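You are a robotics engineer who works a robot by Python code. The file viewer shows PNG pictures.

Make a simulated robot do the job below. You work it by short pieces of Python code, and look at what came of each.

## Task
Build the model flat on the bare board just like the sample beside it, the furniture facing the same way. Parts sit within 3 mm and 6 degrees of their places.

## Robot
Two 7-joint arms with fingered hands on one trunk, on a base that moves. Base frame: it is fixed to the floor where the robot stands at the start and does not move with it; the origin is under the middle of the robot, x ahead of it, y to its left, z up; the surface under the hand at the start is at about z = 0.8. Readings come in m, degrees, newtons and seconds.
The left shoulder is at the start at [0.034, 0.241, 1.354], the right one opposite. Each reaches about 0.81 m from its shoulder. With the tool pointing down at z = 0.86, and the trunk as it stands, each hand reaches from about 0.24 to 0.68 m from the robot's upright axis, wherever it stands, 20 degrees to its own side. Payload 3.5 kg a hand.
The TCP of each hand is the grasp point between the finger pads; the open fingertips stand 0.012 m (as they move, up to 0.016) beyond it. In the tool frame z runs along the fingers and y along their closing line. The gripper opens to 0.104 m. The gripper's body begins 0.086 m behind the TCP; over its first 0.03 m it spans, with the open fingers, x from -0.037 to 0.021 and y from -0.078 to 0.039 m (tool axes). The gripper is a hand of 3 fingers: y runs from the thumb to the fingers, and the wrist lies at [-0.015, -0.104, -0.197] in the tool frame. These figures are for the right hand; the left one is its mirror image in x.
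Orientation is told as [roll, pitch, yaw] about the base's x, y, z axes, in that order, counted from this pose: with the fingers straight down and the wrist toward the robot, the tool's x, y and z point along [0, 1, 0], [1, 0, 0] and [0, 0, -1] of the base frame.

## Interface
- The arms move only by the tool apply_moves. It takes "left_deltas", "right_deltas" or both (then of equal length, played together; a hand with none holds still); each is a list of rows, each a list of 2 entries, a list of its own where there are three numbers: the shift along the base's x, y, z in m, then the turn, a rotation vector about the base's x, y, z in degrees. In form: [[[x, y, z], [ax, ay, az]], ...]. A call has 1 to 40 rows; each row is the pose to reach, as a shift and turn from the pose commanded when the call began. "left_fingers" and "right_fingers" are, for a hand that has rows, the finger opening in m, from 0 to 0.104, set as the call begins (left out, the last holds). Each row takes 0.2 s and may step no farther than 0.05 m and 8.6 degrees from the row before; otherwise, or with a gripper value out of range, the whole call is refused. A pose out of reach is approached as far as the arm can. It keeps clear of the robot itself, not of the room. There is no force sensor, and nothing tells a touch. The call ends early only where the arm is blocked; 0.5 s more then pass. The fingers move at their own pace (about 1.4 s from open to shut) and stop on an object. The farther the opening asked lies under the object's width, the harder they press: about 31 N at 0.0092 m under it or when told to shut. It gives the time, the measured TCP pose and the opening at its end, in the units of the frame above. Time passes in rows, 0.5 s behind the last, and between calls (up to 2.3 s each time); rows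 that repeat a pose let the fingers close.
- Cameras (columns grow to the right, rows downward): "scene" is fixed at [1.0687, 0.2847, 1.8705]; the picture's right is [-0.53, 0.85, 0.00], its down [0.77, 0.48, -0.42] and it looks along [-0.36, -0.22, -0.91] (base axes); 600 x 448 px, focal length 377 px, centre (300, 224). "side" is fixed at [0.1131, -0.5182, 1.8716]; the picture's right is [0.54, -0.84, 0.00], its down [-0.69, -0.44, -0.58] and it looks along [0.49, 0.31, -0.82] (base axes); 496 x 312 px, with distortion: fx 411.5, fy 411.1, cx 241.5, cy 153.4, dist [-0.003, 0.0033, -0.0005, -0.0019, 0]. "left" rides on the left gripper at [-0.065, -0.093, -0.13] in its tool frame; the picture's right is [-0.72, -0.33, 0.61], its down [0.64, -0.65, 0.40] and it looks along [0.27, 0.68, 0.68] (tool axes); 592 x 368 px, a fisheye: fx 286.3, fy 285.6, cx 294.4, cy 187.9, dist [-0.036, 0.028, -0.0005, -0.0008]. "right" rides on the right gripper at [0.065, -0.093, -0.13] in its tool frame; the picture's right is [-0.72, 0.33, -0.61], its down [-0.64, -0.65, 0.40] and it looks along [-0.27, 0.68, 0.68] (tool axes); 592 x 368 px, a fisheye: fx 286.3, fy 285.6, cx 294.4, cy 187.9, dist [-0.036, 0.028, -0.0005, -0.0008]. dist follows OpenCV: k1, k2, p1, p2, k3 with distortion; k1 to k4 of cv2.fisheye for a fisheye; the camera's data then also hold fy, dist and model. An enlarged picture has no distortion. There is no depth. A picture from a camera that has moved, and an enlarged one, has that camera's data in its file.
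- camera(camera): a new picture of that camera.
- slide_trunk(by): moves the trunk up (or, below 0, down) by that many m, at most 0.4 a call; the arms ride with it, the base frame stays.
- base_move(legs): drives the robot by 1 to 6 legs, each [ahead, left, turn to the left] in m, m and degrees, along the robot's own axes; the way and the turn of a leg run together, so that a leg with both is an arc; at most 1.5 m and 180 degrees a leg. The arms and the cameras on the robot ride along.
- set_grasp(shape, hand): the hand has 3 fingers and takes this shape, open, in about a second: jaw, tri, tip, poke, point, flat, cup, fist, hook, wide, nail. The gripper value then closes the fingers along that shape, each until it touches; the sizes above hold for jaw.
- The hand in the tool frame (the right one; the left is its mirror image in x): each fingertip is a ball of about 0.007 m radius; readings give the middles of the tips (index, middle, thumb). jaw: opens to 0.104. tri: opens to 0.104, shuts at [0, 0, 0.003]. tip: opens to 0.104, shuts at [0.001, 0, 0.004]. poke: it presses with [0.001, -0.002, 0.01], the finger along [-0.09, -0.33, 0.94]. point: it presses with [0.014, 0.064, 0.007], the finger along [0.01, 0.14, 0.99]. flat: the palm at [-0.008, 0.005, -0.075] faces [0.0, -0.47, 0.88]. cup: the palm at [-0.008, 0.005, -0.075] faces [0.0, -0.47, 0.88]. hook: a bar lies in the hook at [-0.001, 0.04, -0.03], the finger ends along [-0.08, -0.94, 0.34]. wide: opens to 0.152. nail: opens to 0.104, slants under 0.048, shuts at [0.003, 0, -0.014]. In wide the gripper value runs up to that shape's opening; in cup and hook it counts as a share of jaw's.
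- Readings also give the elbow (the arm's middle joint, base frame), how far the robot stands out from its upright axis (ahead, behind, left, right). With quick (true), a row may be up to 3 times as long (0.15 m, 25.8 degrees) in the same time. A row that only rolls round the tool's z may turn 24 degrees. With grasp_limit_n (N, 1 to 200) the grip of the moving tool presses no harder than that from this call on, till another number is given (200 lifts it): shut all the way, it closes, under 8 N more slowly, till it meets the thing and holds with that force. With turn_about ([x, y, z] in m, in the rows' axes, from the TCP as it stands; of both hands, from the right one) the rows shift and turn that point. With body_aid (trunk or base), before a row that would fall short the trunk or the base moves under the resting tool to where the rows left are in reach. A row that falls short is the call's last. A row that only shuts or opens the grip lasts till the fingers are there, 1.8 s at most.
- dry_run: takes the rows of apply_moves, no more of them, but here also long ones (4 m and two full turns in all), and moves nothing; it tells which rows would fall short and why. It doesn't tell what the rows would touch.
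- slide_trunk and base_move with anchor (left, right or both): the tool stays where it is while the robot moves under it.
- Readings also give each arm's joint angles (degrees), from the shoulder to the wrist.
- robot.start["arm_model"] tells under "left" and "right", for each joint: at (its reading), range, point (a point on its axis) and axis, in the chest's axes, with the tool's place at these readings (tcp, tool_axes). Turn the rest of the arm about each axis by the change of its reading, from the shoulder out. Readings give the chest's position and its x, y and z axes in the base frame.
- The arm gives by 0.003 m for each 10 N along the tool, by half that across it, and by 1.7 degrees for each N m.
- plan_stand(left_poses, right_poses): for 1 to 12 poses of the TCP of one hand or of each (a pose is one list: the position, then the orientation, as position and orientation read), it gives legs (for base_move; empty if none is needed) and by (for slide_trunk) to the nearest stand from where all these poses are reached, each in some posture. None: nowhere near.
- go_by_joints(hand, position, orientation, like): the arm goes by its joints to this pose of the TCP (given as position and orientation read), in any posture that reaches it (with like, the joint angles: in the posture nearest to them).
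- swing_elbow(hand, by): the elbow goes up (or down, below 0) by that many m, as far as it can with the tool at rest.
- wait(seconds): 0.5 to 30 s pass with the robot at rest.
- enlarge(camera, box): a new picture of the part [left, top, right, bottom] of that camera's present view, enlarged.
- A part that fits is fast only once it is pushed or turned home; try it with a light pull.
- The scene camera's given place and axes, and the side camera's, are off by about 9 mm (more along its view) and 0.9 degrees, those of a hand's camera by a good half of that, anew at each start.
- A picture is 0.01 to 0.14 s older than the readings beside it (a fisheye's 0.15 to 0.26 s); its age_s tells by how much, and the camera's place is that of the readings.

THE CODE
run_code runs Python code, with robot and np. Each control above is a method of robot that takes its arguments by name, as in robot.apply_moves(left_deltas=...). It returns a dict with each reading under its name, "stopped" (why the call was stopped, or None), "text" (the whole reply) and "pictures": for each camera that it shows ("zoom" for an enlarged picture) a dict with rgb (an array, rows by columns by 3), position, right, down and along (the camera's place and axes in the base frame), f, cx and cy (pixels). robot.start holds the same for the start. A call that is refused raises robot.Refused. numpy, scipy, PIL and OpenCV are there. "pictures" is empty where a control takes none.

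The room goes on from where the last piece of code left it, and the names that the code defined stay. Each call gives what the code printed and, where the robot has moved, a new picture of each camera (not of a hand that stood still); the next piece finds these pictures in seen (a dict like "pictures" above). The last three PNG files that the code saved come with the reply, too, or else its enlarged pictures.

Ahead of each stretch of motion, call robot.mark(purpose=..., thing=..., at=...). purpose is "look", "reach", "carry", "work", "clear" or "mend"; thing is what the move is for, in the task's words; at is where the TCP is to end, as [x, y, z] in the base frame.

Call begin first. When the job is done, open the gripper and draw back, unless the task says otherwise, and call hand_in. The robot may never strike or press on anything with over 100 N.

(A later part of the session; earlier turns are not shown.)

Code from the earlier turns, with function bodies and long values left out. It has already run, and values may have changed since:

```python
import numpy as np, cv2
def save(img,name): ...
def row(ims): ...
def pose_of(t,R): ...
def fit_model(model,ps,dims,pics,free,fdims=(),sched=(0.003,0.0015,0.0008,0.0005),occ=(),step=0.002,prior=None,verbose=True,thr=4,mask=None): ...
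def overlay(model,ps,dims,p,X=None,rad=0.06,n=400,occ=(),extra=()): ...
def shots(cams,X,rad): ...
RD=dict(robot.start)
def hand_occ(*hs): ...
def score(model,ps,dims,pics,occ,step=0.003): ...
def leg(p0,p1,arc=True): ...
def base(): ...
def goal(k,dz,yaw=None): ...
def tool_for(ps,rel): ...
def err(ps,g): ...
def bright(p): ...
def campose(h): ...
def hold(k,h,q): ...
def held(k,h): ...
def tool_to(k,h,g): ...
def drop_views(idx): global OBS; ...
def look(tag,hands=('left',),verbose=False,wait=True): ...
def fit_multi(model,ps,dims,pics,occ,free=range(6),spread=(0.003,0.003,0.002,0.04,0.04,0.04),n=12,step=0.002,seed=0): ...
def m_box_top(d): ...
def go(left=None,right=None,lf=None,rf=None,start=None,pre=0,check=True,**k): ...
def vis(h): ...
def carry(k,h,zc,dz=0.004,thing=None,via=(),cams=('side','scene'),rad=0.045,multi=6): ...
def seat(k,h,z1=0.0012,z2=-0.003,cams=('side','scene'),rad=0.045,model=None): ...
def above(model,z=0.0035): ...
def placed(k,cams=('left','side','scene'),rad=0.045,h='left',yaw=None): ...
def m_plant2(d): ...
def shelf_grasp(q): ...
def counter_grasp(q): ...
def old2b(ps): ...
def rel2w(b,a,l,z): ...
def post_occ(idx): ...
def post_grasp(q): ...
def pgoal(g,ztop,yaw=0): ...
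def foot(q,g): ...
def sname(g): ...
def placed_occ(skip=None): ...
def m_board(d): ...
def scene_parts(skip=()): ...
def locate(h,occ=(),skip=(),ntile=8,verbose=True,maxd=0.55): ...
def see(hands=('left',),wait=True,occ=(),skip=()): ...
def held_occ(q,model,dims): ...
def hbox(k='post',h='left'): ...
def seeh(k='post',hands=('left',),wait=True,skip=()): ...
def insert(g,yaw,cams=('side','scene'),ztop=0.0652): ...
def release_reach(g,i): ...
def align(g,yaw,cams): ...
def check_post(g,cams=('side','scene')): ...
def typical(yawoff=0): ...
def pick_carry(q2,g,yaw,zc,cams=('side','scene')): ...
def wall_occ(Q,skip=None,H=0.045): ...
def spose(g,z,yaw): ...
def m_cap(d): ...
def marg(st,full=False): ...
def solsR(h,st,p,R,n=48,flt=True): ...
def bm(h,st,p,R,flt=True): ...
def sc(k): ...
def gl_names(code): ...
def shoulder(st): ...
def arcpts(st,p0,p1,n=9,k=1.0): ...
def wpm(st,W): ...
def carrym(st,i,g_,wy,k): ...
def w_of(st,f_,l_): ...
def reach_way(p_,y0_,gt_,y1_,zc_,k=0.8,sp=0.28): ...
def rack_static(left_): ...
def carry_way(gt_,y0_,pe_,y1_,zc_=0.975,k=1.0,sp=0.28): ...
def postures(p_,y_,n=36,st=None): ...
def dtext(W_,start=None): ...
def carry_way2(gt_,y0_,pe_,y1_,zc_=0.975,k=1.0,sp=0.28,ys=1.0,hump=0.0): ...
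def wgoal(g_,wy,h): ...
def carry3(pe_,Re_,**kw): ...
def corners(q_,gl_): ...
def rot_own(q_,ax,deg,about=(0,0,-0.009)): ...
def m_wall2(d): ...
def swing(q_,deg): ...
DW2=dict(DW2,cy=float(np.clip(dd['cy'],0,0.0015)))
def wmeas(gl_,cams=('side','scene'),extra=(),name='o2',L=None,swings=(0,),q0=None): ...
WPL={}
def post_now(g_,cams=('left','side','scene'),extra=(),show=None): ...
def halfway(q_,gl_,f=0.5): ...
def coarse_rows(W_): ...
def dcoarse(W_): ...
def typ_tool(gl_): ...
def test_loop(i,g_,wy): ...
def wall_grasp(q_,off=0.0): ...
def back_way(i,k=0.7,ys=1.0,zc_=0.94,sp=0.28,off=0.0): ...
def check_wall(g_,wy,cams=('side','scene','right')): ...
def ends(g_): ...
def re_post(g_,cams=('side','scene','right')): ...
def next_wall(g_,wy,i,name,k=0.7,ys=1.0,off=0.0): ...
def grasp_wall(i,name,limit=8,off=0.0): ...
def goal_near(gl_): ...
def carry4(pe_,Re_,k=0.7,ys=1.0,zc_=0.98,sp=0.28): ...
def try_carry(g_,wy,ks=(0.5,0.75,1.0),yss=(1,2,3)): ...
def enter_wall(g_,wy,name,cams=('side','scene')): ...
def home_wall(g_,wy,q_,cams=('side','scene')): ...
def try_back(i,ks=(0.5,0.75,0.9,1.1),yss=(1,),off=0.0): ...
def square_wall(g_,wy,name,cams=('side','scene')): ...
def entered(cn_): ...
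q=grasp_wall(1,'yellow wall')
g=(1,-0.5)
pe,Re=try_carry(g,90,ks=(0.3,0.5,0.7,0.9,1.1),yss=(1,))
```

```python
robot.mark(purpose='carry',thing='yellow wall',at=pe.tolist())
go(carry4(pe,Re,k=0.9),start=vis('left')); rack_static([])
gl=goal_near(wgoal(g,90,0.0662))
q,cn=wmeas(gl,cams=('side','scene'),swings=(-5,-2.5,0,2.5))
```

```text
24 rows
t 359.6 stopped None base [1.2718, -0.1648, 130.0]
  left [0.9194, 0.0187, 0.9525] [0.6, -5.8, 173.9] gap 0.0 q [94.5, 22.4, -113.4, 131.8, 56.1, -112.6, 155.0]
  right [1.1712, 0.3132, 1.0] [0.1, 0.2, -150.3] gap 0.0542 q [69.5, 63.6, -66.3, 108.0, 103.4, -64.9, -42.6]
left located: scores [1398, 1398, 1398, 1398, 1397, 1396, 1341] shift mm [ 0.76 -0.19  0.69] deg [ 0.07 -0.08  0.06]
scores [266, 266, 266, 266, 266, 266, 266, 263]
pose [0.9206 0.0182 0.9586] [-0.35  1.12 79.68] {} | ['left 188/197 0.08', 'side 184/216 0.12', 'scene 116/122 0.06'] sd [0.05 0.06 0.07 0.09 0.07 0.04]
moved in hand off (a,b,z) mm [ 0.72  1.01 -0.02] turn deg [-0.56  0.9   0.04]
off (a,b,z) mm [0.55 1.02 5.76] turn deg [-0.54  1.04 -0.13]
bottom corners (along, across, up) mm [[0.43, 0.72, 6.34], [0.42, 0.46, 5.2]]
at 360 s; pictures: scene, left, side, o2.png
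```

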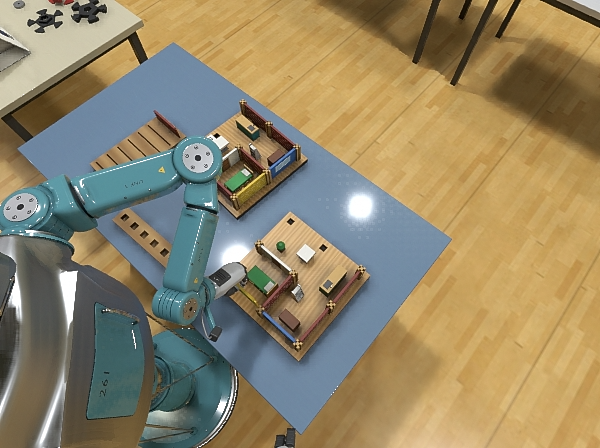

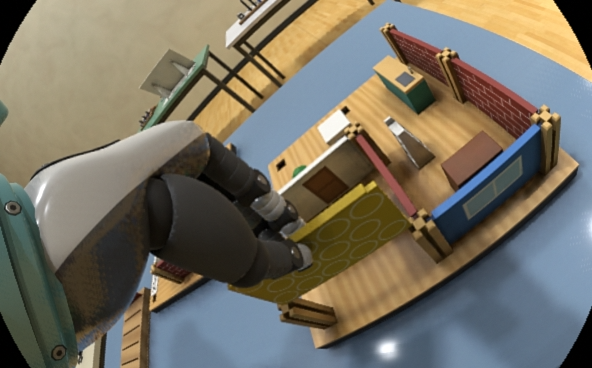

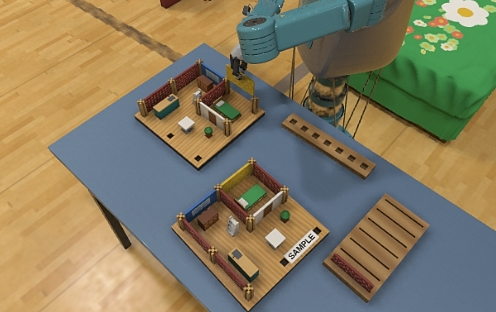

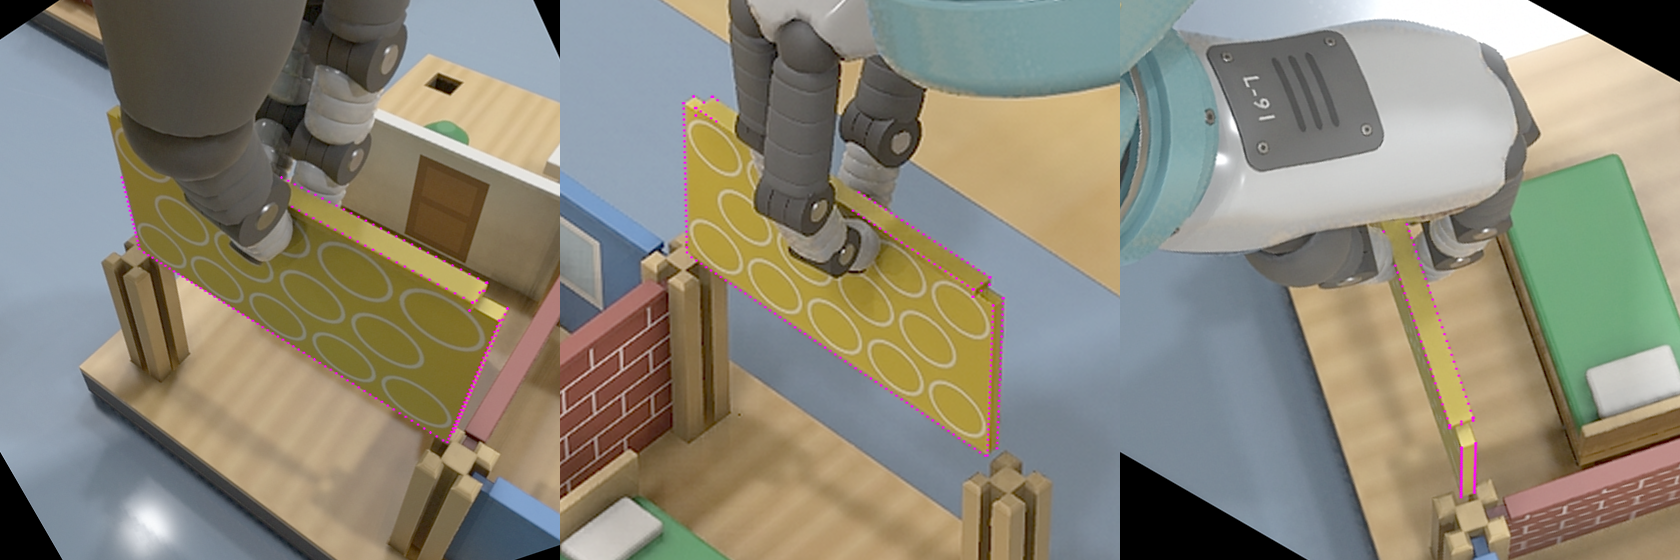

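```python
q,cn=enter_wall(g,90,'yellow wall')
if entered(cn):
    q,cn=home_wall(g,90,q); try_back(0)
```

```text
5 rows
t 361.3 stopped None base [1.2718, -0.1648, 130.0]
  left [0.9173, 0.0158, 0.9425] [0.4, -4.5, 174.1] gap 0.0 q [96.4, 22.0, -117.1, 131.2, 56.2, -108.1, 156.5]
  right [1.1711, 0.3133, 0.9996] [0.1, 0.2, -150.3] gap 0.0542 q [69.4, 63.5, -66.4, 107.9, 103.3, -64.9, -42.6]
left located: scores [1353, 1352, 1352, 1352, 1352, 1352, 581] shift mm [ 0.05 -1.18  0.19] deg [ 0.03 -0.07  0.06]
scores [249, 249]
pose [0.9194 0.0171 0.9483] [-0.31 -0.08 79.64] {} | ['left 176/195 0.09', 'side 183/209 0.12', 'scene 116/123 0.09'] sd [0.05 0.06 0.08 0.1  0.08 0.04]
moved in hand off (a,b,z) mm [-0.18  0.12 -0.03] turn deg [-0.07 -0.05 -0.03]
off (a,b,z) mm [-0.4  -0.19 -4.56] turn deg [-0.29 -0.13 -0.16]
bottom corners (along, across, up) mm [[-0.51, 0.43, -4.26], [-0.51, 0.08, -4.86]]
9 rows
t 363.9 stopped None base [1.2718, -0.1648, 130.0]
  left [0.9185, 0.0173, 0.8812] [0.4, -4.6, 174.5] gap 0.0 q [89.1, 19.3, -123.3, 124.2, 48.0, -104.3, 158.6]
  right [1.1712, 0.3133, 0.9997] [0.1, 0.2, -150.3] gap 0.0542 q [69.4, 63.5, -66.4, 107.9, 103.3, -64.8, -42.7]
left located: scores [1018, 1010, 1009, 1008, 1008, 1008, 1008] shift mm [ 0.13 -0.59  0.28] deg [-0.06  0.04 -0.02]
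scores [151, 151]
pose [0.9205 0.0171 0.8866] [ 0.16  0.46 80.  ] {} | ['left 98/116 0.05', 'side 107/114 0.08', 'scene 58/61 0.06'] sd [0.06 0.12 0.06 0.12 0.07 0.07]
moved in hand off (a,b,z) mm [ 0.65 -0.07 -0.08] turn deg [0.08 0.48 0.2 ]
off (a,b,z) mm [ 0.65 -0.07 -0.08] turn deg [0.08 0.48 0.2 ]
bottom corners (along, across, up) mm [[0.02, -0.33, -0.17], [0.02, 0.08, 0.01]]
0.5 [(1, 23, 'ok')]
0.75 [(1, 23, 'ok')]
0.9 [(1, 24, 'ok')]
1.1 [(1, 25, 'ok')]
at 364 s; pictures: scene, left, side, o2.png
```

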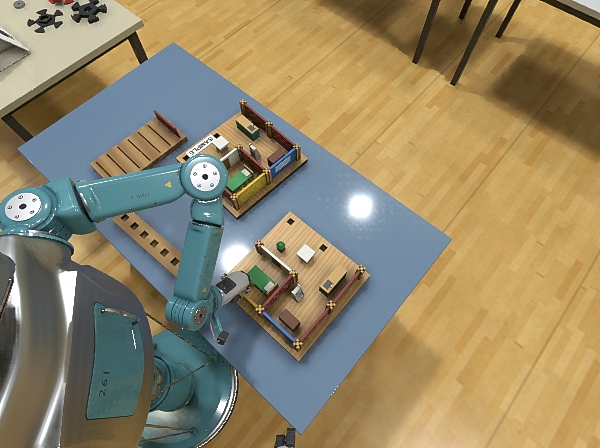

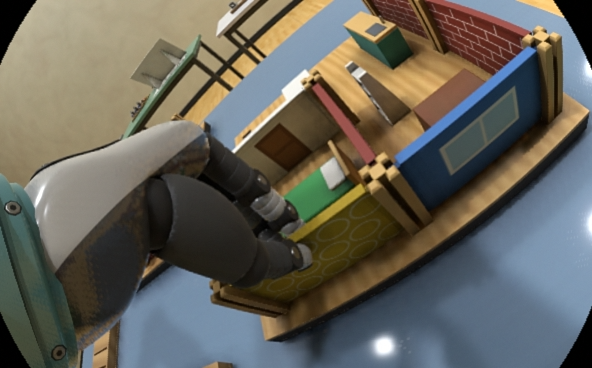

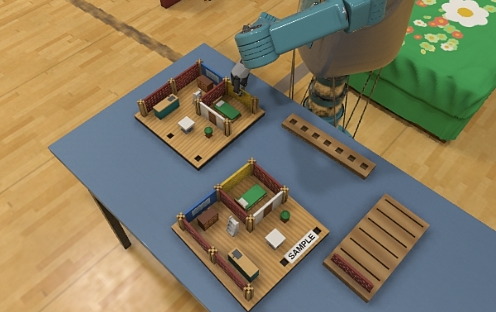

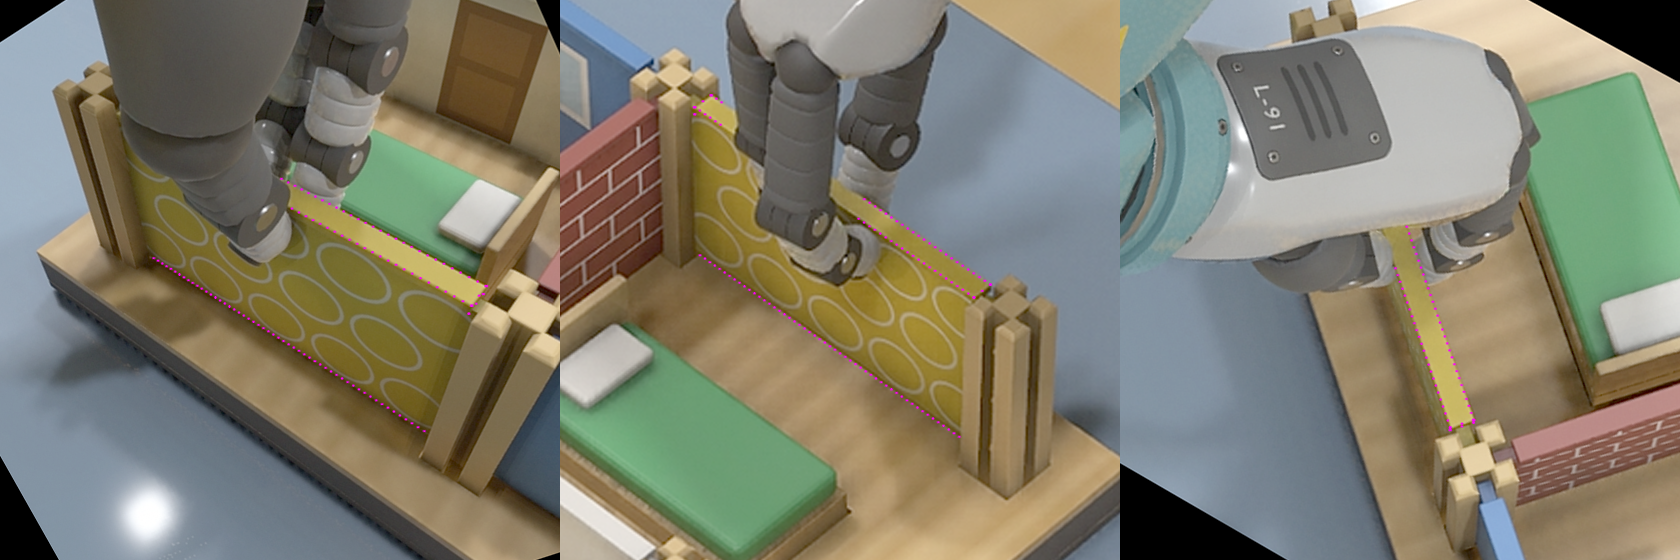

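```python
next_wall((1,-0.5),90,0,'brick wall',k=0.8)
```

```text
t 365.7 stopped None base [1.2718, -0.1648, 130.0]
  left [0.9186, 0.0172, 0.8807] [0.4, -4.6, 174.4] gap 0.0154 q [89.1, 19.3, -123.3, 124.2, 48.0, -104.2, 158.6]
  right [1.1711, 0.3133, 0.9997] [0.1, 0.2, -150.3] gap 0.0542 q [69.4, 63.5, -66.4, 107.9, 103.3, -64.9, -42.7]
22 rows
t 370.4 stopped None base [1.2718, -0.1648, 130.0]
  left [0.5669, -0.548, 0.8918] [0.2, -5.0, 172.0] gap 0.0154 q [104.4, 121.1, -125.8, 71.6, 108.7, -20.6, -18.5]
  right [1.1711, 0.3133, 0.9997] [0.1, 0.2, -150.3] gap 0.0542 q [69.3, 63.5, -66.4, 107.8, 103.3, -64.8, -42.7]
right located: scores [651, 650, 650, 650, 338, 294, 294] shift mm [ 0.86  0.27 -0.23] deg [ 0.05 -0.08 -0.14]
scores [197, 197, 197, 197, 197, 80]
pose [0.9202 0.0171 0.8867] [ 0.    0.   79.99] {} | ['side 112/113 0.05', 'scene 117/119 0.07', 'right 107/110 0.05'] sd [0.04 0.12 0.04 0.06]
wall (1, -0.5) off (a,b,z) mm [ 0.42  0.03 -0.  ] turn deg [0.   0.   0.13]
scores [415, 415, 415, 415, 415, 414, 388, 268]
pose [ 0.9085 -0.0468  0.8899] [ -0.12   0.07 -10.29] {} | ['side 303/307 0.06', 'scene 274/290 0.07', 'right 195/225 0.10'] sd [0.04 0.05 0.06 0.11 0.11 0.18]
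post (1, -1) off (a,b,z) mm [0.23 0.08 0.07] turn deg [-0.13  0.05 -0.14]
scores [330, 330, 330, 330, 330, 288, 286, 202]
pose [0.9314 0.0814 0.8899] [ -0.45   0.34 -10.4 ] {} | ['side 153/200 0.11', 'scene 262/295 0.07', 'right 217/227 0.10'] sd [0.04 0.04 0.06 0.13 0.14 0.2 ]
post (1, 0) off (a,b,z) mm [0.15 0.26 0.06] turn deg [-0.5   0.25 -0.25]
left located: scores [37, 37, 37, 37, 36, 28, 26] shift mm [ 1.22 -0.1   0.2 ] deg [ 0.13  0.54 -0.11]
hover off [ 0.5 -0.2 27.9] reading [-0.3 -0.3 28.4]
at 371 s; pictures: scene, left, side, o2.png
```

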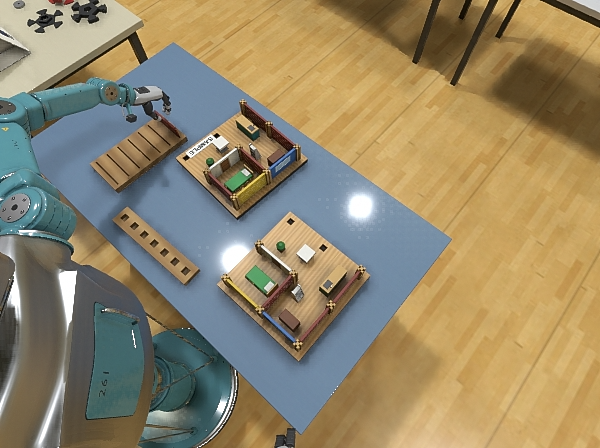

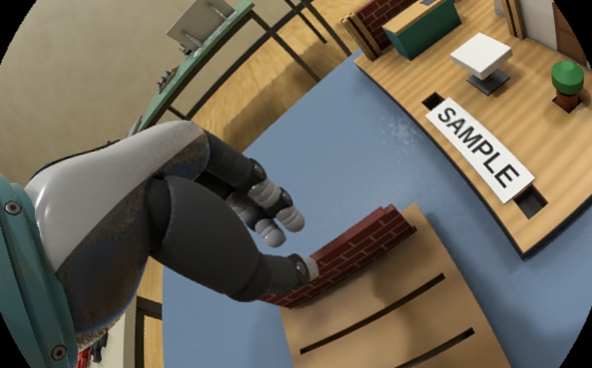

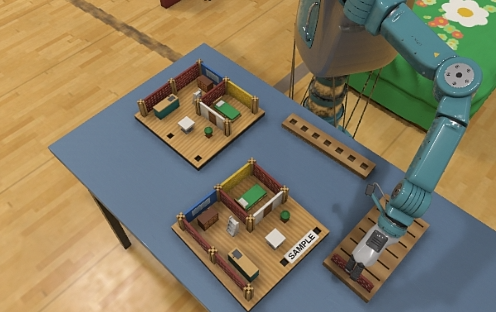

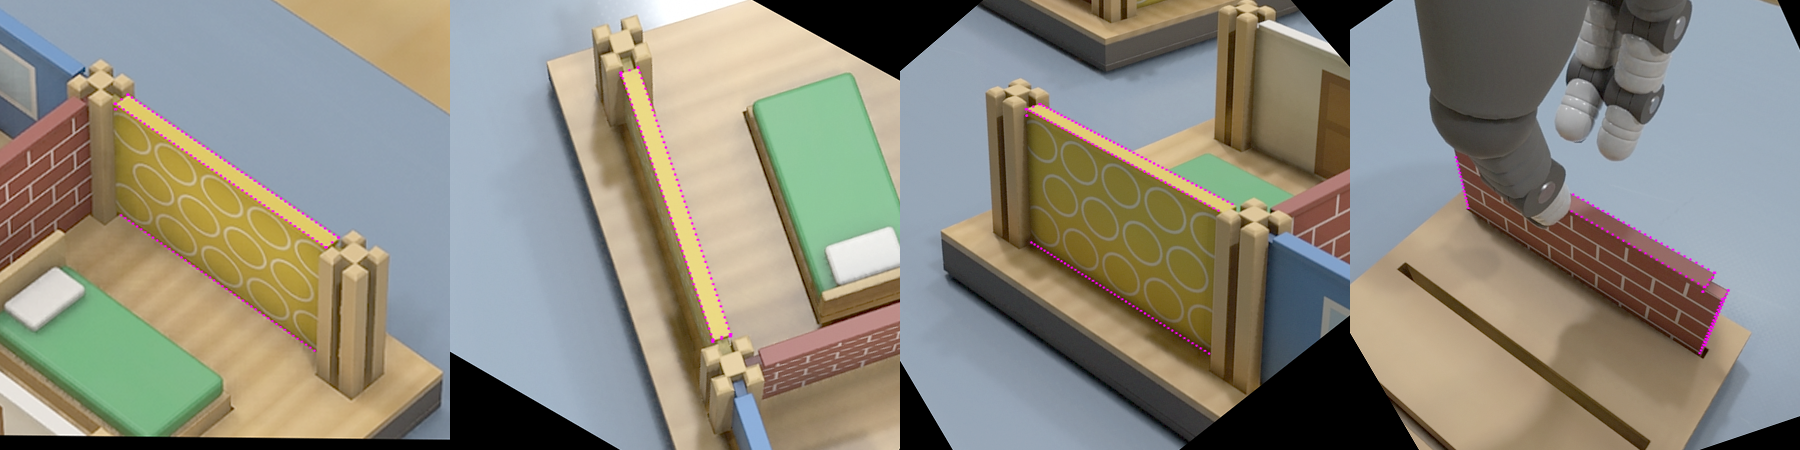

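```python
q=grasp_wall(0,'brick wall')
g=(0.5,-1); pe,Re=try_carry(g,0,ks=(0.3,0.5,0.7,0.9,1.1),yss=(0.7,1,1.5,2.2))
```

```text
4 rows
t 372.1 stopped None base [1.2718, -0.1648, 130.0]
  left [0.5658, -0.5482, 0.8622] [0.2, -5.0, 172.1] gap 0.0154 q [112.6, 120.6, -133.3, 67.3, 110.3, -19.6, -22.9]
  right [1.171, 0.3133, 0.9997] [0.1, 0.2, -150.3] gap 0.0542 q [69.3, 63.5, -66.4, 107.8, 103.3, -64.8, -42.7]
t 373.2 stopped None base [1.2718, -0.1648, 130.0]
  left [0.567, -0.5486, 0.8642] [0.2, -4.9, 172.1] gap 0.0 q [112.4, 120.6, -133.3, 67.4, 110.2, -19.5, -22.8]
  right [1.1712, 0.3133, 0.9996] [0.1, 0.2, -150.3] gap 0.0542 q [69.3, 63.5, -66.4, 107.8, 103.3, -64.8, -42.7]
[[-0.0065, 0.0048, 0.0046], [0.0113, 0.0071, 0.0025], [0.0013, -0.0102, 0.0043]] [-0.9 -0.4 -1. ]
scores [189, 189, 189, 189, 189, 189]
pose [ 0.569  -0.5493  0.8699] [ 0.25  1.53 77.94] {} | ['left 86/110 0.11', 'side 125/135 0.08', 'scene 127/161 0.05'] sd [0.04 0.06 0.09 0.11 0.19 0.06]
off (a,b,z) mm [ 1.22 -0.3   0.1 ] turn deg [ 0.01  1.5  -0.02]
[ 0.8452 -0.033   0.9513] [ 0.2077 -3.42   84.0804]
0.3 [(0.7, 26, 'ok'), (1, 25, 'ok'), (1.5, 26, 'ok'), (2.2, 27, 'ok')]
0.5 [(0.7, 26, 'ok'), (1, 25, 'ok'), (1.5, 26, 'ok'), (2.2, 28, 'ok')]
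0.7 [(0.7, 26, 'ok'), (1, 26, 'ok'), (1.5, 27, 'ok'), (2.2, 28, 'ok')]
0.9 [(0.7, 27, 'ok'), (1, 26, 'ok'), (1.5, 27, 'ok'), (2.2, 28, 'ok')]
1.1 [(0.7, 27, 'ok'), (1, 26, 'ok'), (1.5, 27, 'ok'), (2.2, 29, 'ok')]
at 374 s; pictures: scene, left, side, o1.png
```

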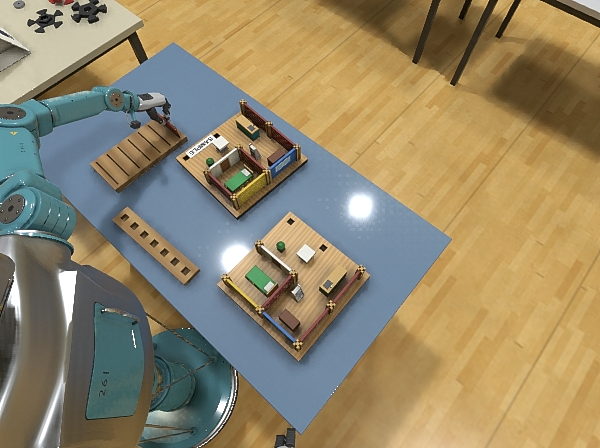

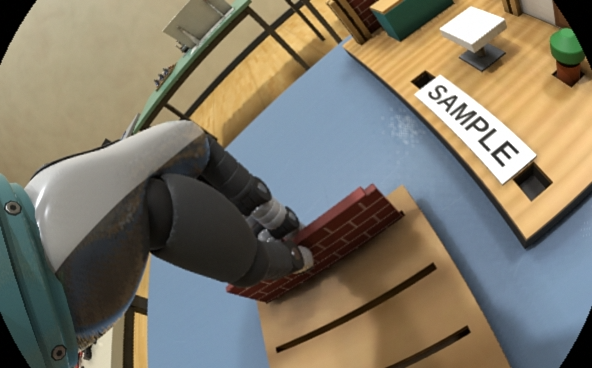

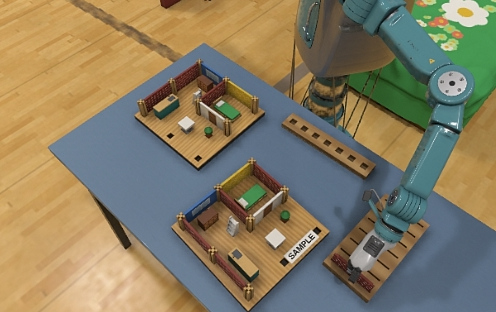

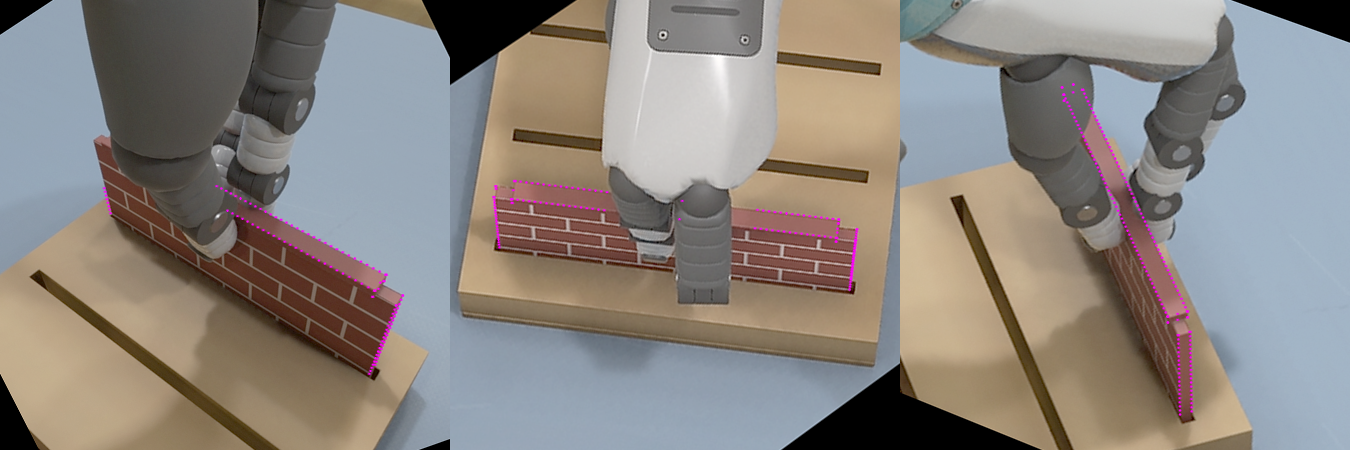

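```python
pe=pe+[0,0,0.001]
robot.mark(purpose='carry',thing='brick wall',at=pe.tolist())
go(carry4(pe,Re,k=0.6,ys=1.1),start=vis('left')); rack_static([])
gl=goal_near(wgoal(g,0,0.0662))
q,cn=wmeas(gl,cams=('side','scene'),swings=(-5,-2.5,0,2.5,5,7.5))
```

```text
22 rows
t 378.5 stopped None base [1.2718, -0.1648, 130.0]
  left [0.8463, -0.0325, 0.9521] [0.4, -3.4, 83.9] gap 0.0 q [73.2, 81.2, -89.4, 132.7, 64.0, -36.9, 12.3]
  right [1.1711, 0.3133, 0.9997] [0.1, 0.2, -150.3] gap 0.0542 q [69.5, 63.6, -66.3, 108.0, 103.4, -64.9, -42.6]
left located: scores [873, 873, 873, 872, 872, 872, 870] shift mm [-0.28  0.11 -0.12] deg [ 0.04 -0.04 -0.05]
scores [86, 83, 78, 78, 77, 77, 76, 75]
pose [ 0.8465 -0.0336  0.9591] [ -5.4    0.94 -13.02] {} | ['left 48/199 0.20', 'side 60/206 0.33', 'scene 87/192 0.18'] sd [0.11 0.1  0.14 0.13 0.17 0.1 ]
moved in hand off (a,b,z) mm [ 1.05  1.5  -0.75] turn deg [-5.48 -0.42 -2.73]
off (a,b,z) mm [1.7  2.06 6.24] turn deg [-5.48 -0.16 -2.9 ]
bottom corners (along, across, up) mm [[1.8, -0.92, 6.22], [1.65, -6.99, 6.85]]
at 379 s; pictures: scene, left, side, o2.png
```

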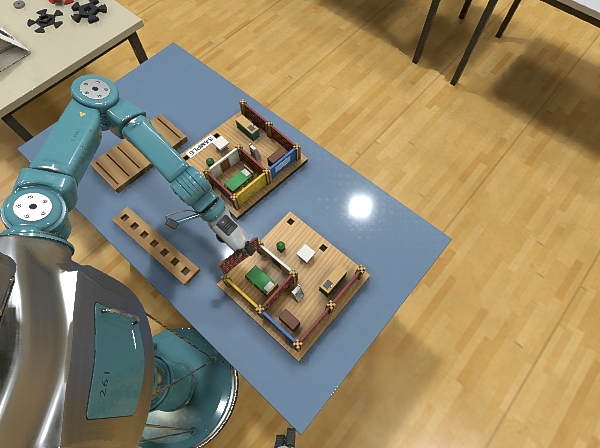

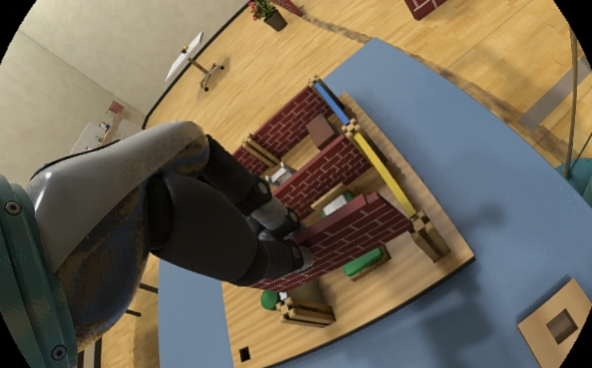

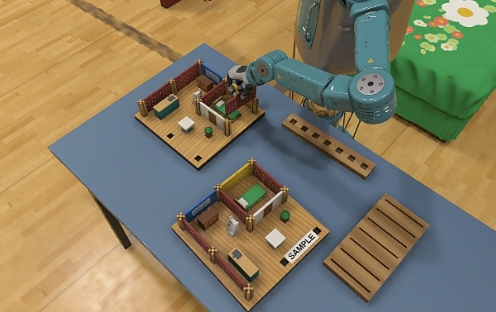

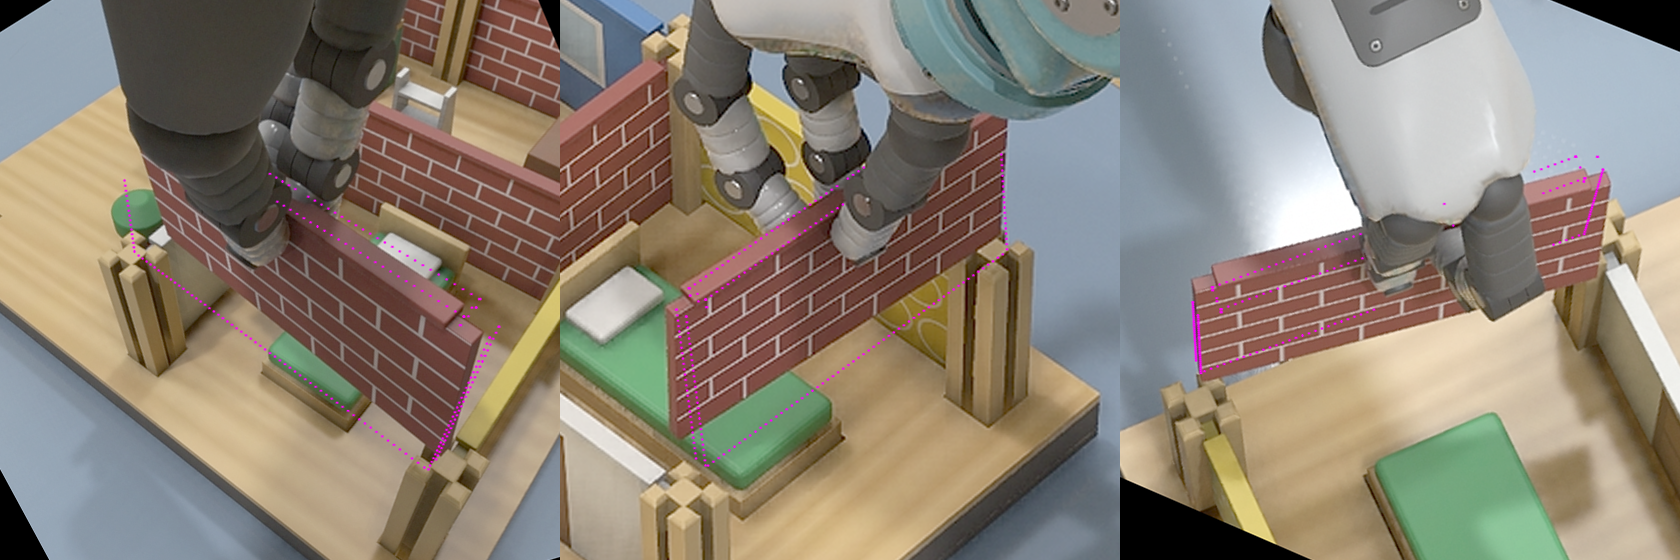

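```python
print(RD['left_fingertips'])
qc=goal_near(wgoal(g,0,0.0662+0.007)); qc[:2]+=[0.001,0.001]
pics=[bright(p) for p in shots(('left','side','scene'),qc[:3]-[0,0,0.03],0.09)]
occ=hand_occ('left','right')+placed_occ()+wall_occ(WPL,H=0.063); cands=[]
for dg in (0,3,6,9,12):
    for dy in (-12,-10,-8,-6):
        q1=swing(qc,dg); R_,Rn,X_=rot_own(q1,(0,0,1),dy); q1=pose_of(X_-Rn@np.array([0,0,-0.009]),Rn)
        q1,_=fit_model(m_wall2,q1,DW2,pics,range(6),sched=(0.0025,0.0015,0.001,0.0006,0.0004),occ=occ,step=0.003,verbose=False,thr=2.5)
        cands.append((score(m_wall2,q1,DW2,pics,occ),q1))
cands.sort(key=lambda c:-c[0]); print([int(c[0]) for c in cands])
q,_=fit_model(m_wall2,cands[0][1],DW2,pics,range(6),sched=(0.0006,0.0004,0.0003),occ=occ,thr=2.5); err(q,gl); corners(q,gl)
save(row([overlay(m_wall2,q,DW2,p,X=q[:3]-[0,0,0.03],rad=0.08,n=560,occ=occ) for p in pics]),'o1')
```

```text
[[-0.0074, 0.0047, 0.0044], [0.0109, 0.0078, 0.0035], [0.001, -0.0093, 0.0034]]
[291, 291, 291, 291, 291, 291, 161, 160, 149, 148, 143, 136, 129, 112, 107, 92, 85, 84, 80, 74]
pose [ 0.8448 -0.0346  0.9599] [  3.22  -3.63 -17.52] {} | ['left 171/186 0.07', 'side 183/204 0.06', 'scene 177/221 0.10'] sd [0.05 0.05 0.06 0.06 0.07 0.05]
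off (a,b,z) mm [0.21 0.81 6.98] turn deg [ 4.   -2.75 -7.41]
bottom corners (along, across, up) mm [[4.08, 12.85, 4.59], [2.93, -2.88, 9.83]]
at 379 s; pictures: o1.png
```

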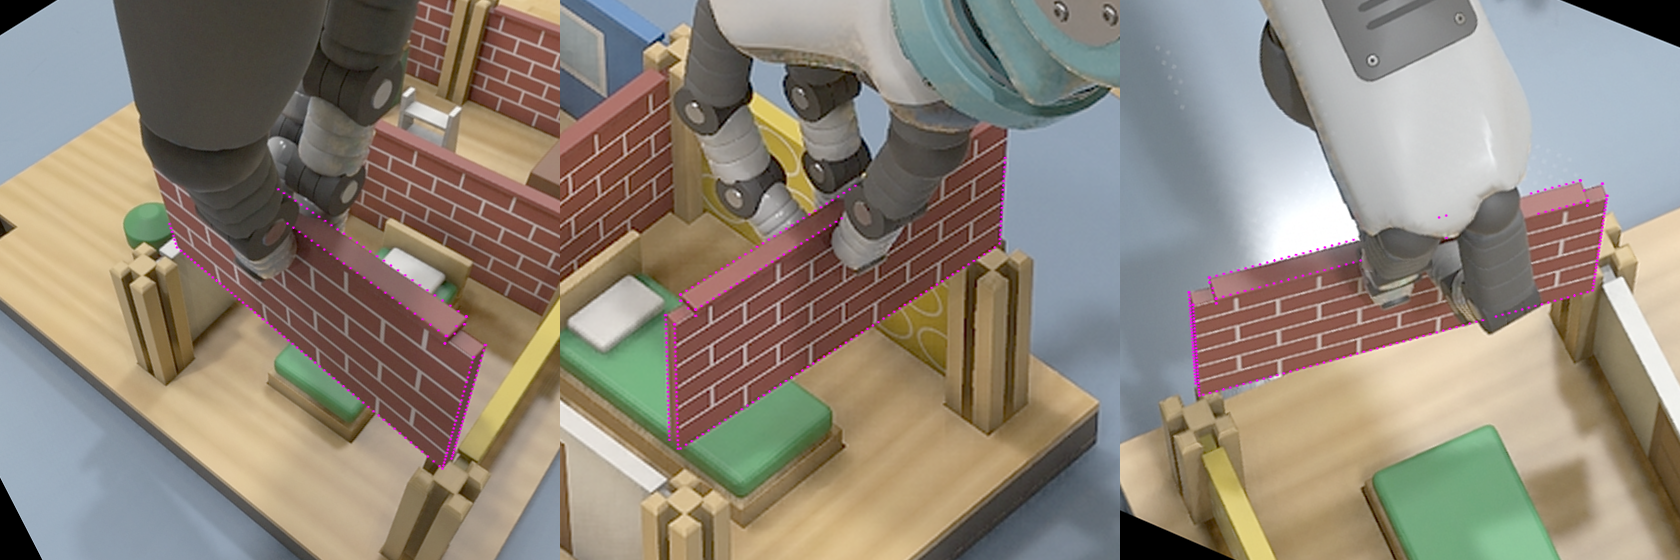

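```python
hold('wall','left',q)
q,cn=square_wall(g,0,'brick wall')
```

```text
4 rows
t 380.2 stopped None base [1.2718, -0.1648, 130.0]
  left [0.8445, -0.0331, 0.9486] [3.8, 0.2, 91.3] gap 0.0 q [72.2, 78.4, -88.1, 136.3, 50.2, -47.0, 29.7]
  right [1.1711, 0.3133, 0.9997] [0.1, 0.2, -150.3] gap 0.0542 q [69.5, 63.6, -66.3, 108.0, 103.4, -64.9, -42.6]
left located: scores [1014, 1010, 1010, 1009, 1009, 1009, 1009] shift mm [ 0.45 -0.26 -0.23] deg [ 0.07  0.03 -0.03]
scores [293, 293, 293, 293, 293, 293, 286, 222]
pose [ 0.8443 -0.035   0.9566] [ 0.76  2.21 -6.94] {} | ['left 168/188 0.10', 'side 191/205 0.06', 'scene 164/192 0.10'] sd [0.05 0.05 0.07 0.05 0.08 0.04]
moved in hand off (a,b,z) mm [ 0.53  0.31 -0.  ] turn deg [0.5  2.18 3.18]
off (a,b,z) mm [-0.25  0.32  3.73] turn deg [0.42 2.3  3.17]
bottom corners (along, across, up) mm [[-2.65, -2.63, 6.18], [-2.93, 4.05, 1.37]]
at 381 s; pictures: scene, left, side, o2.png
```

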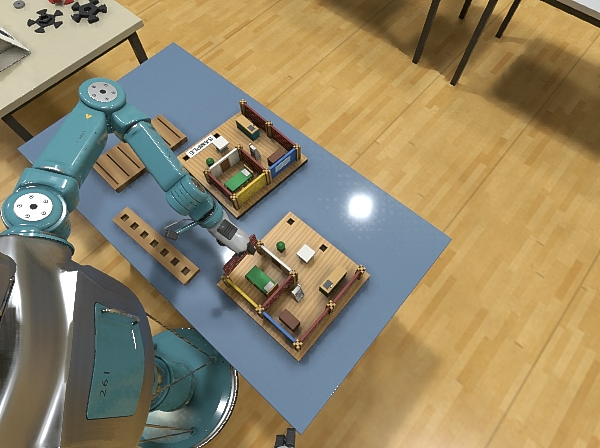

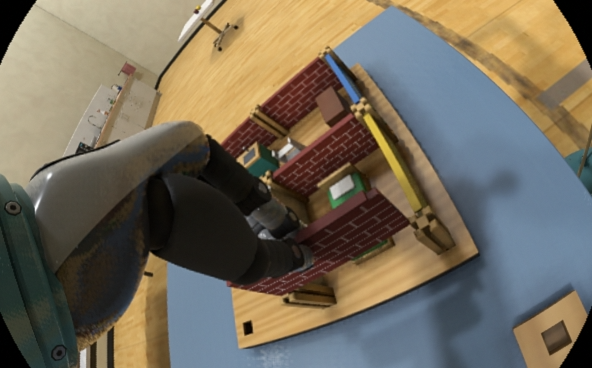

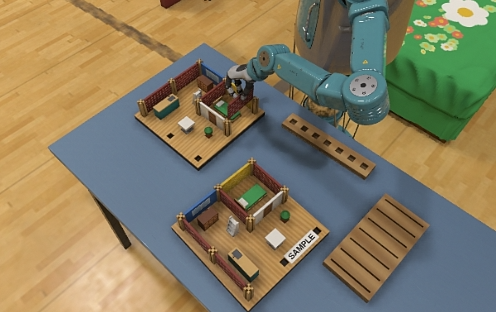

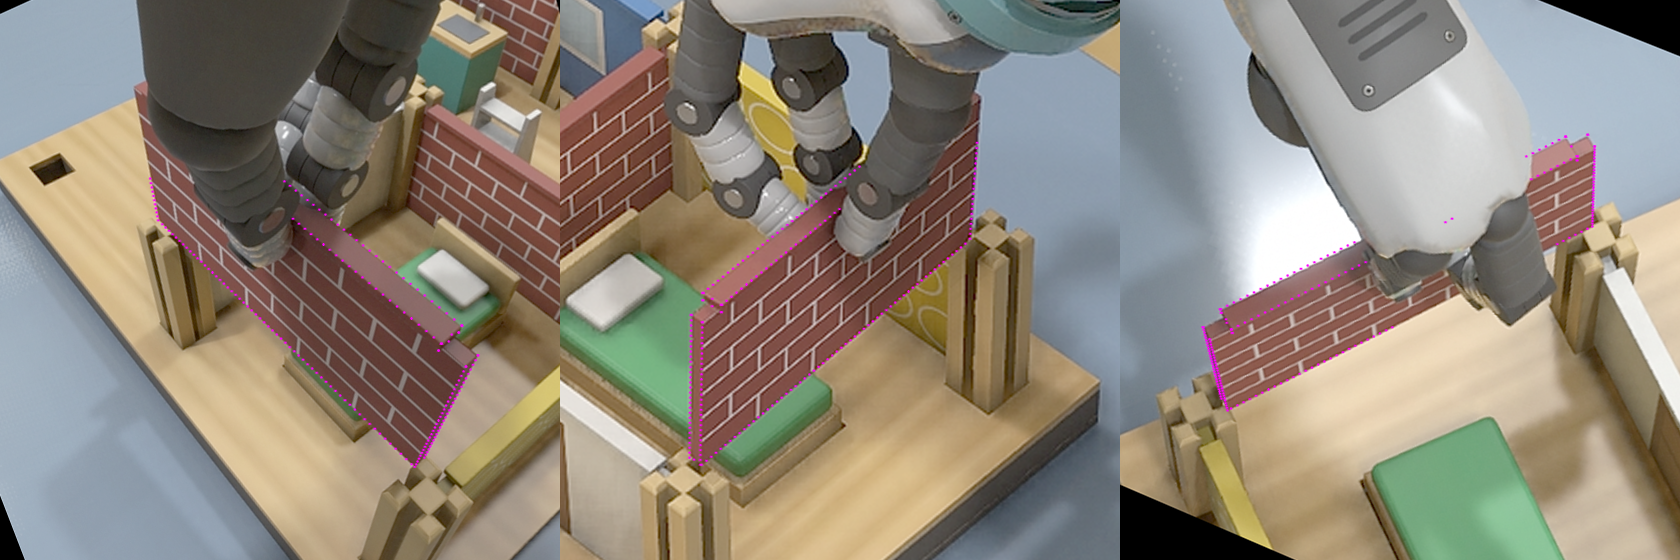

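```python
QS=[q.copy()]
for it in range(3):
    q,cn=wmeas(goal_near(wgoal(g,0,0.0662)),swings=(-1.5,0,1.5)); QS.append(q.copy()); print(RD['left_fingertips'],RD['left_finger_gap'])
```

```text
left located: scores [1023, 1023, 1022, 1019, 1019, 1019, 1018] shift mm [ 0.48 -0.21 -0.13] deg [ 0.07  0.03 -0.05]
scores [291, 291, 291, 291, 291, 291, 291, 291]
pose [ 0.8442 -0.035   0.9566] [ 0.73  2.17 -6.87] {} | ['left 172/188 0.11', 'side 187/205 0.06', 'scene 168/192 0.10'] sd [0.05 0.05 0.07 0.05 0.08 0.04]
moved in hand off (a,b,z) mm [-0.01 -0.03 -0.08] turn deg [-0.02 -0.04  0.08]
off (a,b,z) mm [-0.34  0.33  3.75] turn deg [0.4  2.26 3.24]
bottom corners (along, across, up) mm [[-2.69, -2.71, 6.16], [-2.98, 4.12, 1.44]]
[[-0.0065, 0.0037, 0.0055], [0.0108, 0.0093, 0.0024], [0.0001, -0.0088, 0.0043]] 0.0
left located: scores [1020, 1020, 1020, 1017, 1016, 1015, 1015] shift mm [ 0.46 -0.15 -0.09] deg [ 0.07  0.03 -0.05]
scores [292, 292, 292, 292, 292, 292, 292, 292]
pose [ 0.8442 -0.035   0.9566] [ 0.74  2.2  -6.8 ] {} | ['left 172/188 0.11', 'side 188/205 0.06', 'scene 164/192 0.10'] sd [0.05 0.05 0.07 0.06 0.08 0.04]
moved in hand off (a,b,z) mm [0.02 0.   0.04] turn deg [0.01 0.03 0.07]
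off (a,b,z) mm [-0.34  0.28  3.73] turn deg [0.41 2.29 3.32]
bottom corners (along, across, up) mm [[-2.72, -2.84, 6.17], [-3.02, 4.16, 1.39]]
[[-0.0065, 0.0037, 0.0055], [0.0108, 0.0093, 0.0024], [0.0001, -0.0088, 0.0043]] 0.0
left located: scores [1022, 1021, 1021, 1016, 1016, 1016, 1016] shift mm [ 0.46 -0.16 -0.07] deg [ 0.07  0.02 -0.04]
scores [293, 293, 293, 293, 293, 293, 293, 293]
pose [ 0.8442 -0.035   0.9566] [ 0.73  2.17 -6.76] {} | ['left 173/188 0.10', 'side 188/205 0.05', 'scene 166/192 0.09'] sd [0.05 0.05 0.07 0.05 0.08 0.04]
moved in hand off (a,b,z) mm [-0.02  0.04 -0.01] turn deg [-0.   -0.03  0.04]
off (a,b,z) mm [-0.36  0.3   3.73] turn deg [0.4  2.25 3.36]
bottom corners (along, across, up) mm [[-2.7, -2.87, 6.13], [-3.0, 4.21, 1.43]]
[[-0.0065, 0.0037, 0.0055], [0.0108, 0.0093, 0.0024], [0.0001, -0.0088, 0.0043]] 0.0
at 382 s; pictures: scene, side, o2.png
```

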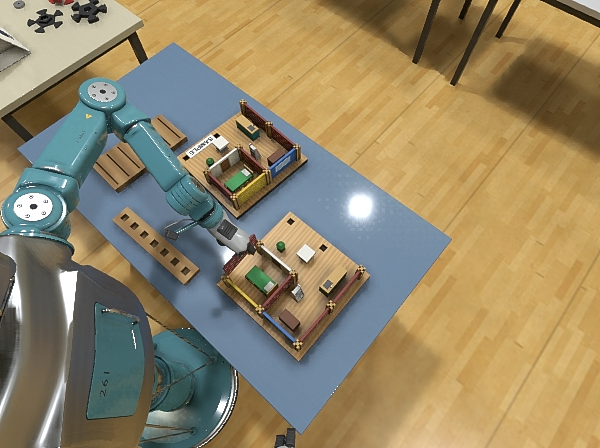

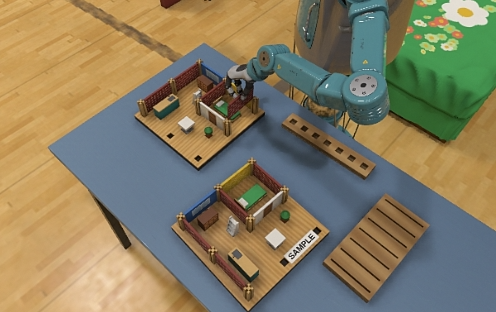

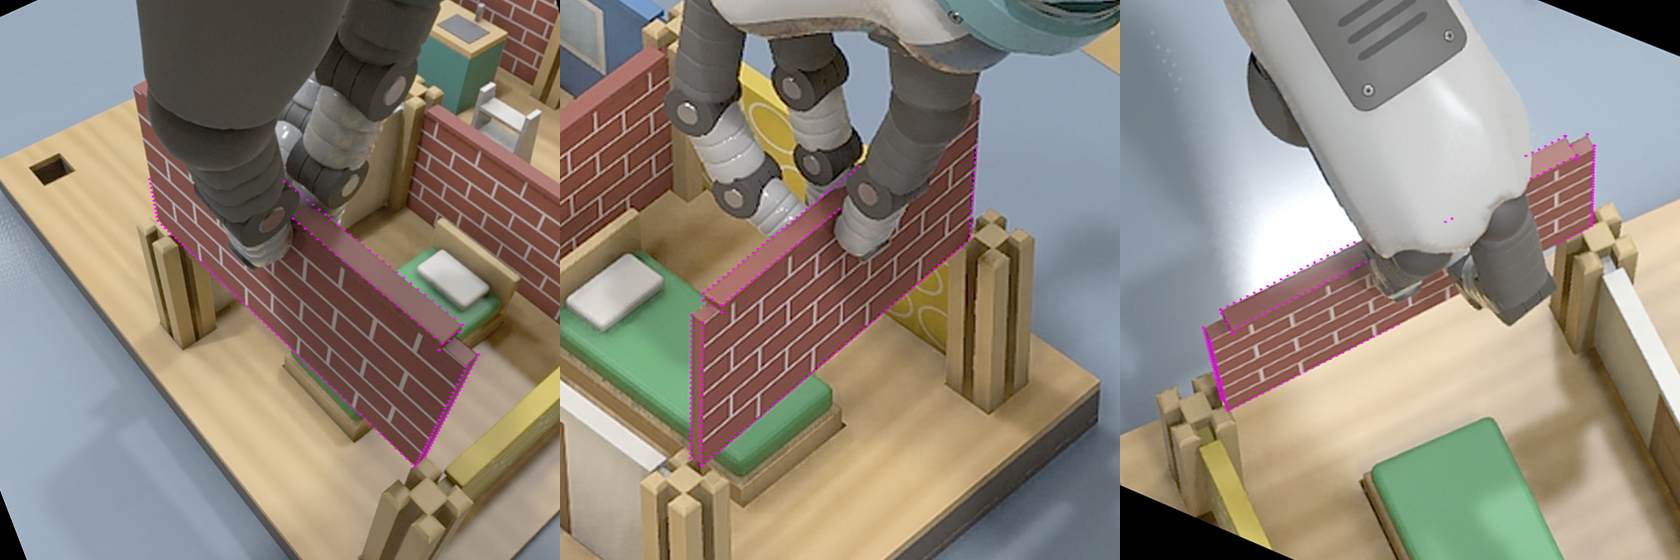

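```python
q,cn=square_wall(g,0,'brick wall'); print(RD['left_fingertips'])
```

```text
3 rows
t 383.2 stopped None base [1.2718, -0.1648, 130.0]
  left [0.8455, -0.034, 0.9495] [1.4, 1.2, 88.1] gap 0.0 q [73.4, 78.4, -88.2, 133.7, 58.9, -45.0, 21.3]
  right [1.1712, 0.3133, 0.9997] [0.1, 0.2, -150.3] gap 0.0542 q [69.5, 63.6, -66.3, 108.0, 103.4, -64.9, -42.6]
left located: scores [959, 958, 957, 957, 957, 957, 957] shift mm [ 0.32 -0.15  0.44] deg [0.02 0.03 0.01]
scores [289, 289, 289, 289, 289, 289, 289, 289]
pose [ 0.8448 -0.035   0.9565] [ -0.48  -0.54 -11.18] {} | ['left 175/188 0.11', 'side 194/209 0.06', 'scene 154/191 0.07'] sd [0.05 0.06 0.08 0.06 0.08 0.04]
moved in hand off (a,b,z) mm [-0.03  0.27  0.07] turn deg [-0.19 -0.25 -1.23]
off (a,b,z) mm [0.18 0.43 3.62] turn deg [-0.37 -0.62 -1.07]
bottom corners (along, across, up) mm [[0.87, 1.13, 2.97], [0.84, -1.11, 4.28]]
[[-0.0065, 0.0037, 0.0055], [0.0108, 0.0093, 0.0024], [0.0001, -0.0088, 0.0043]]
at 384 s; pictures: scene, left, side, o2.png
```

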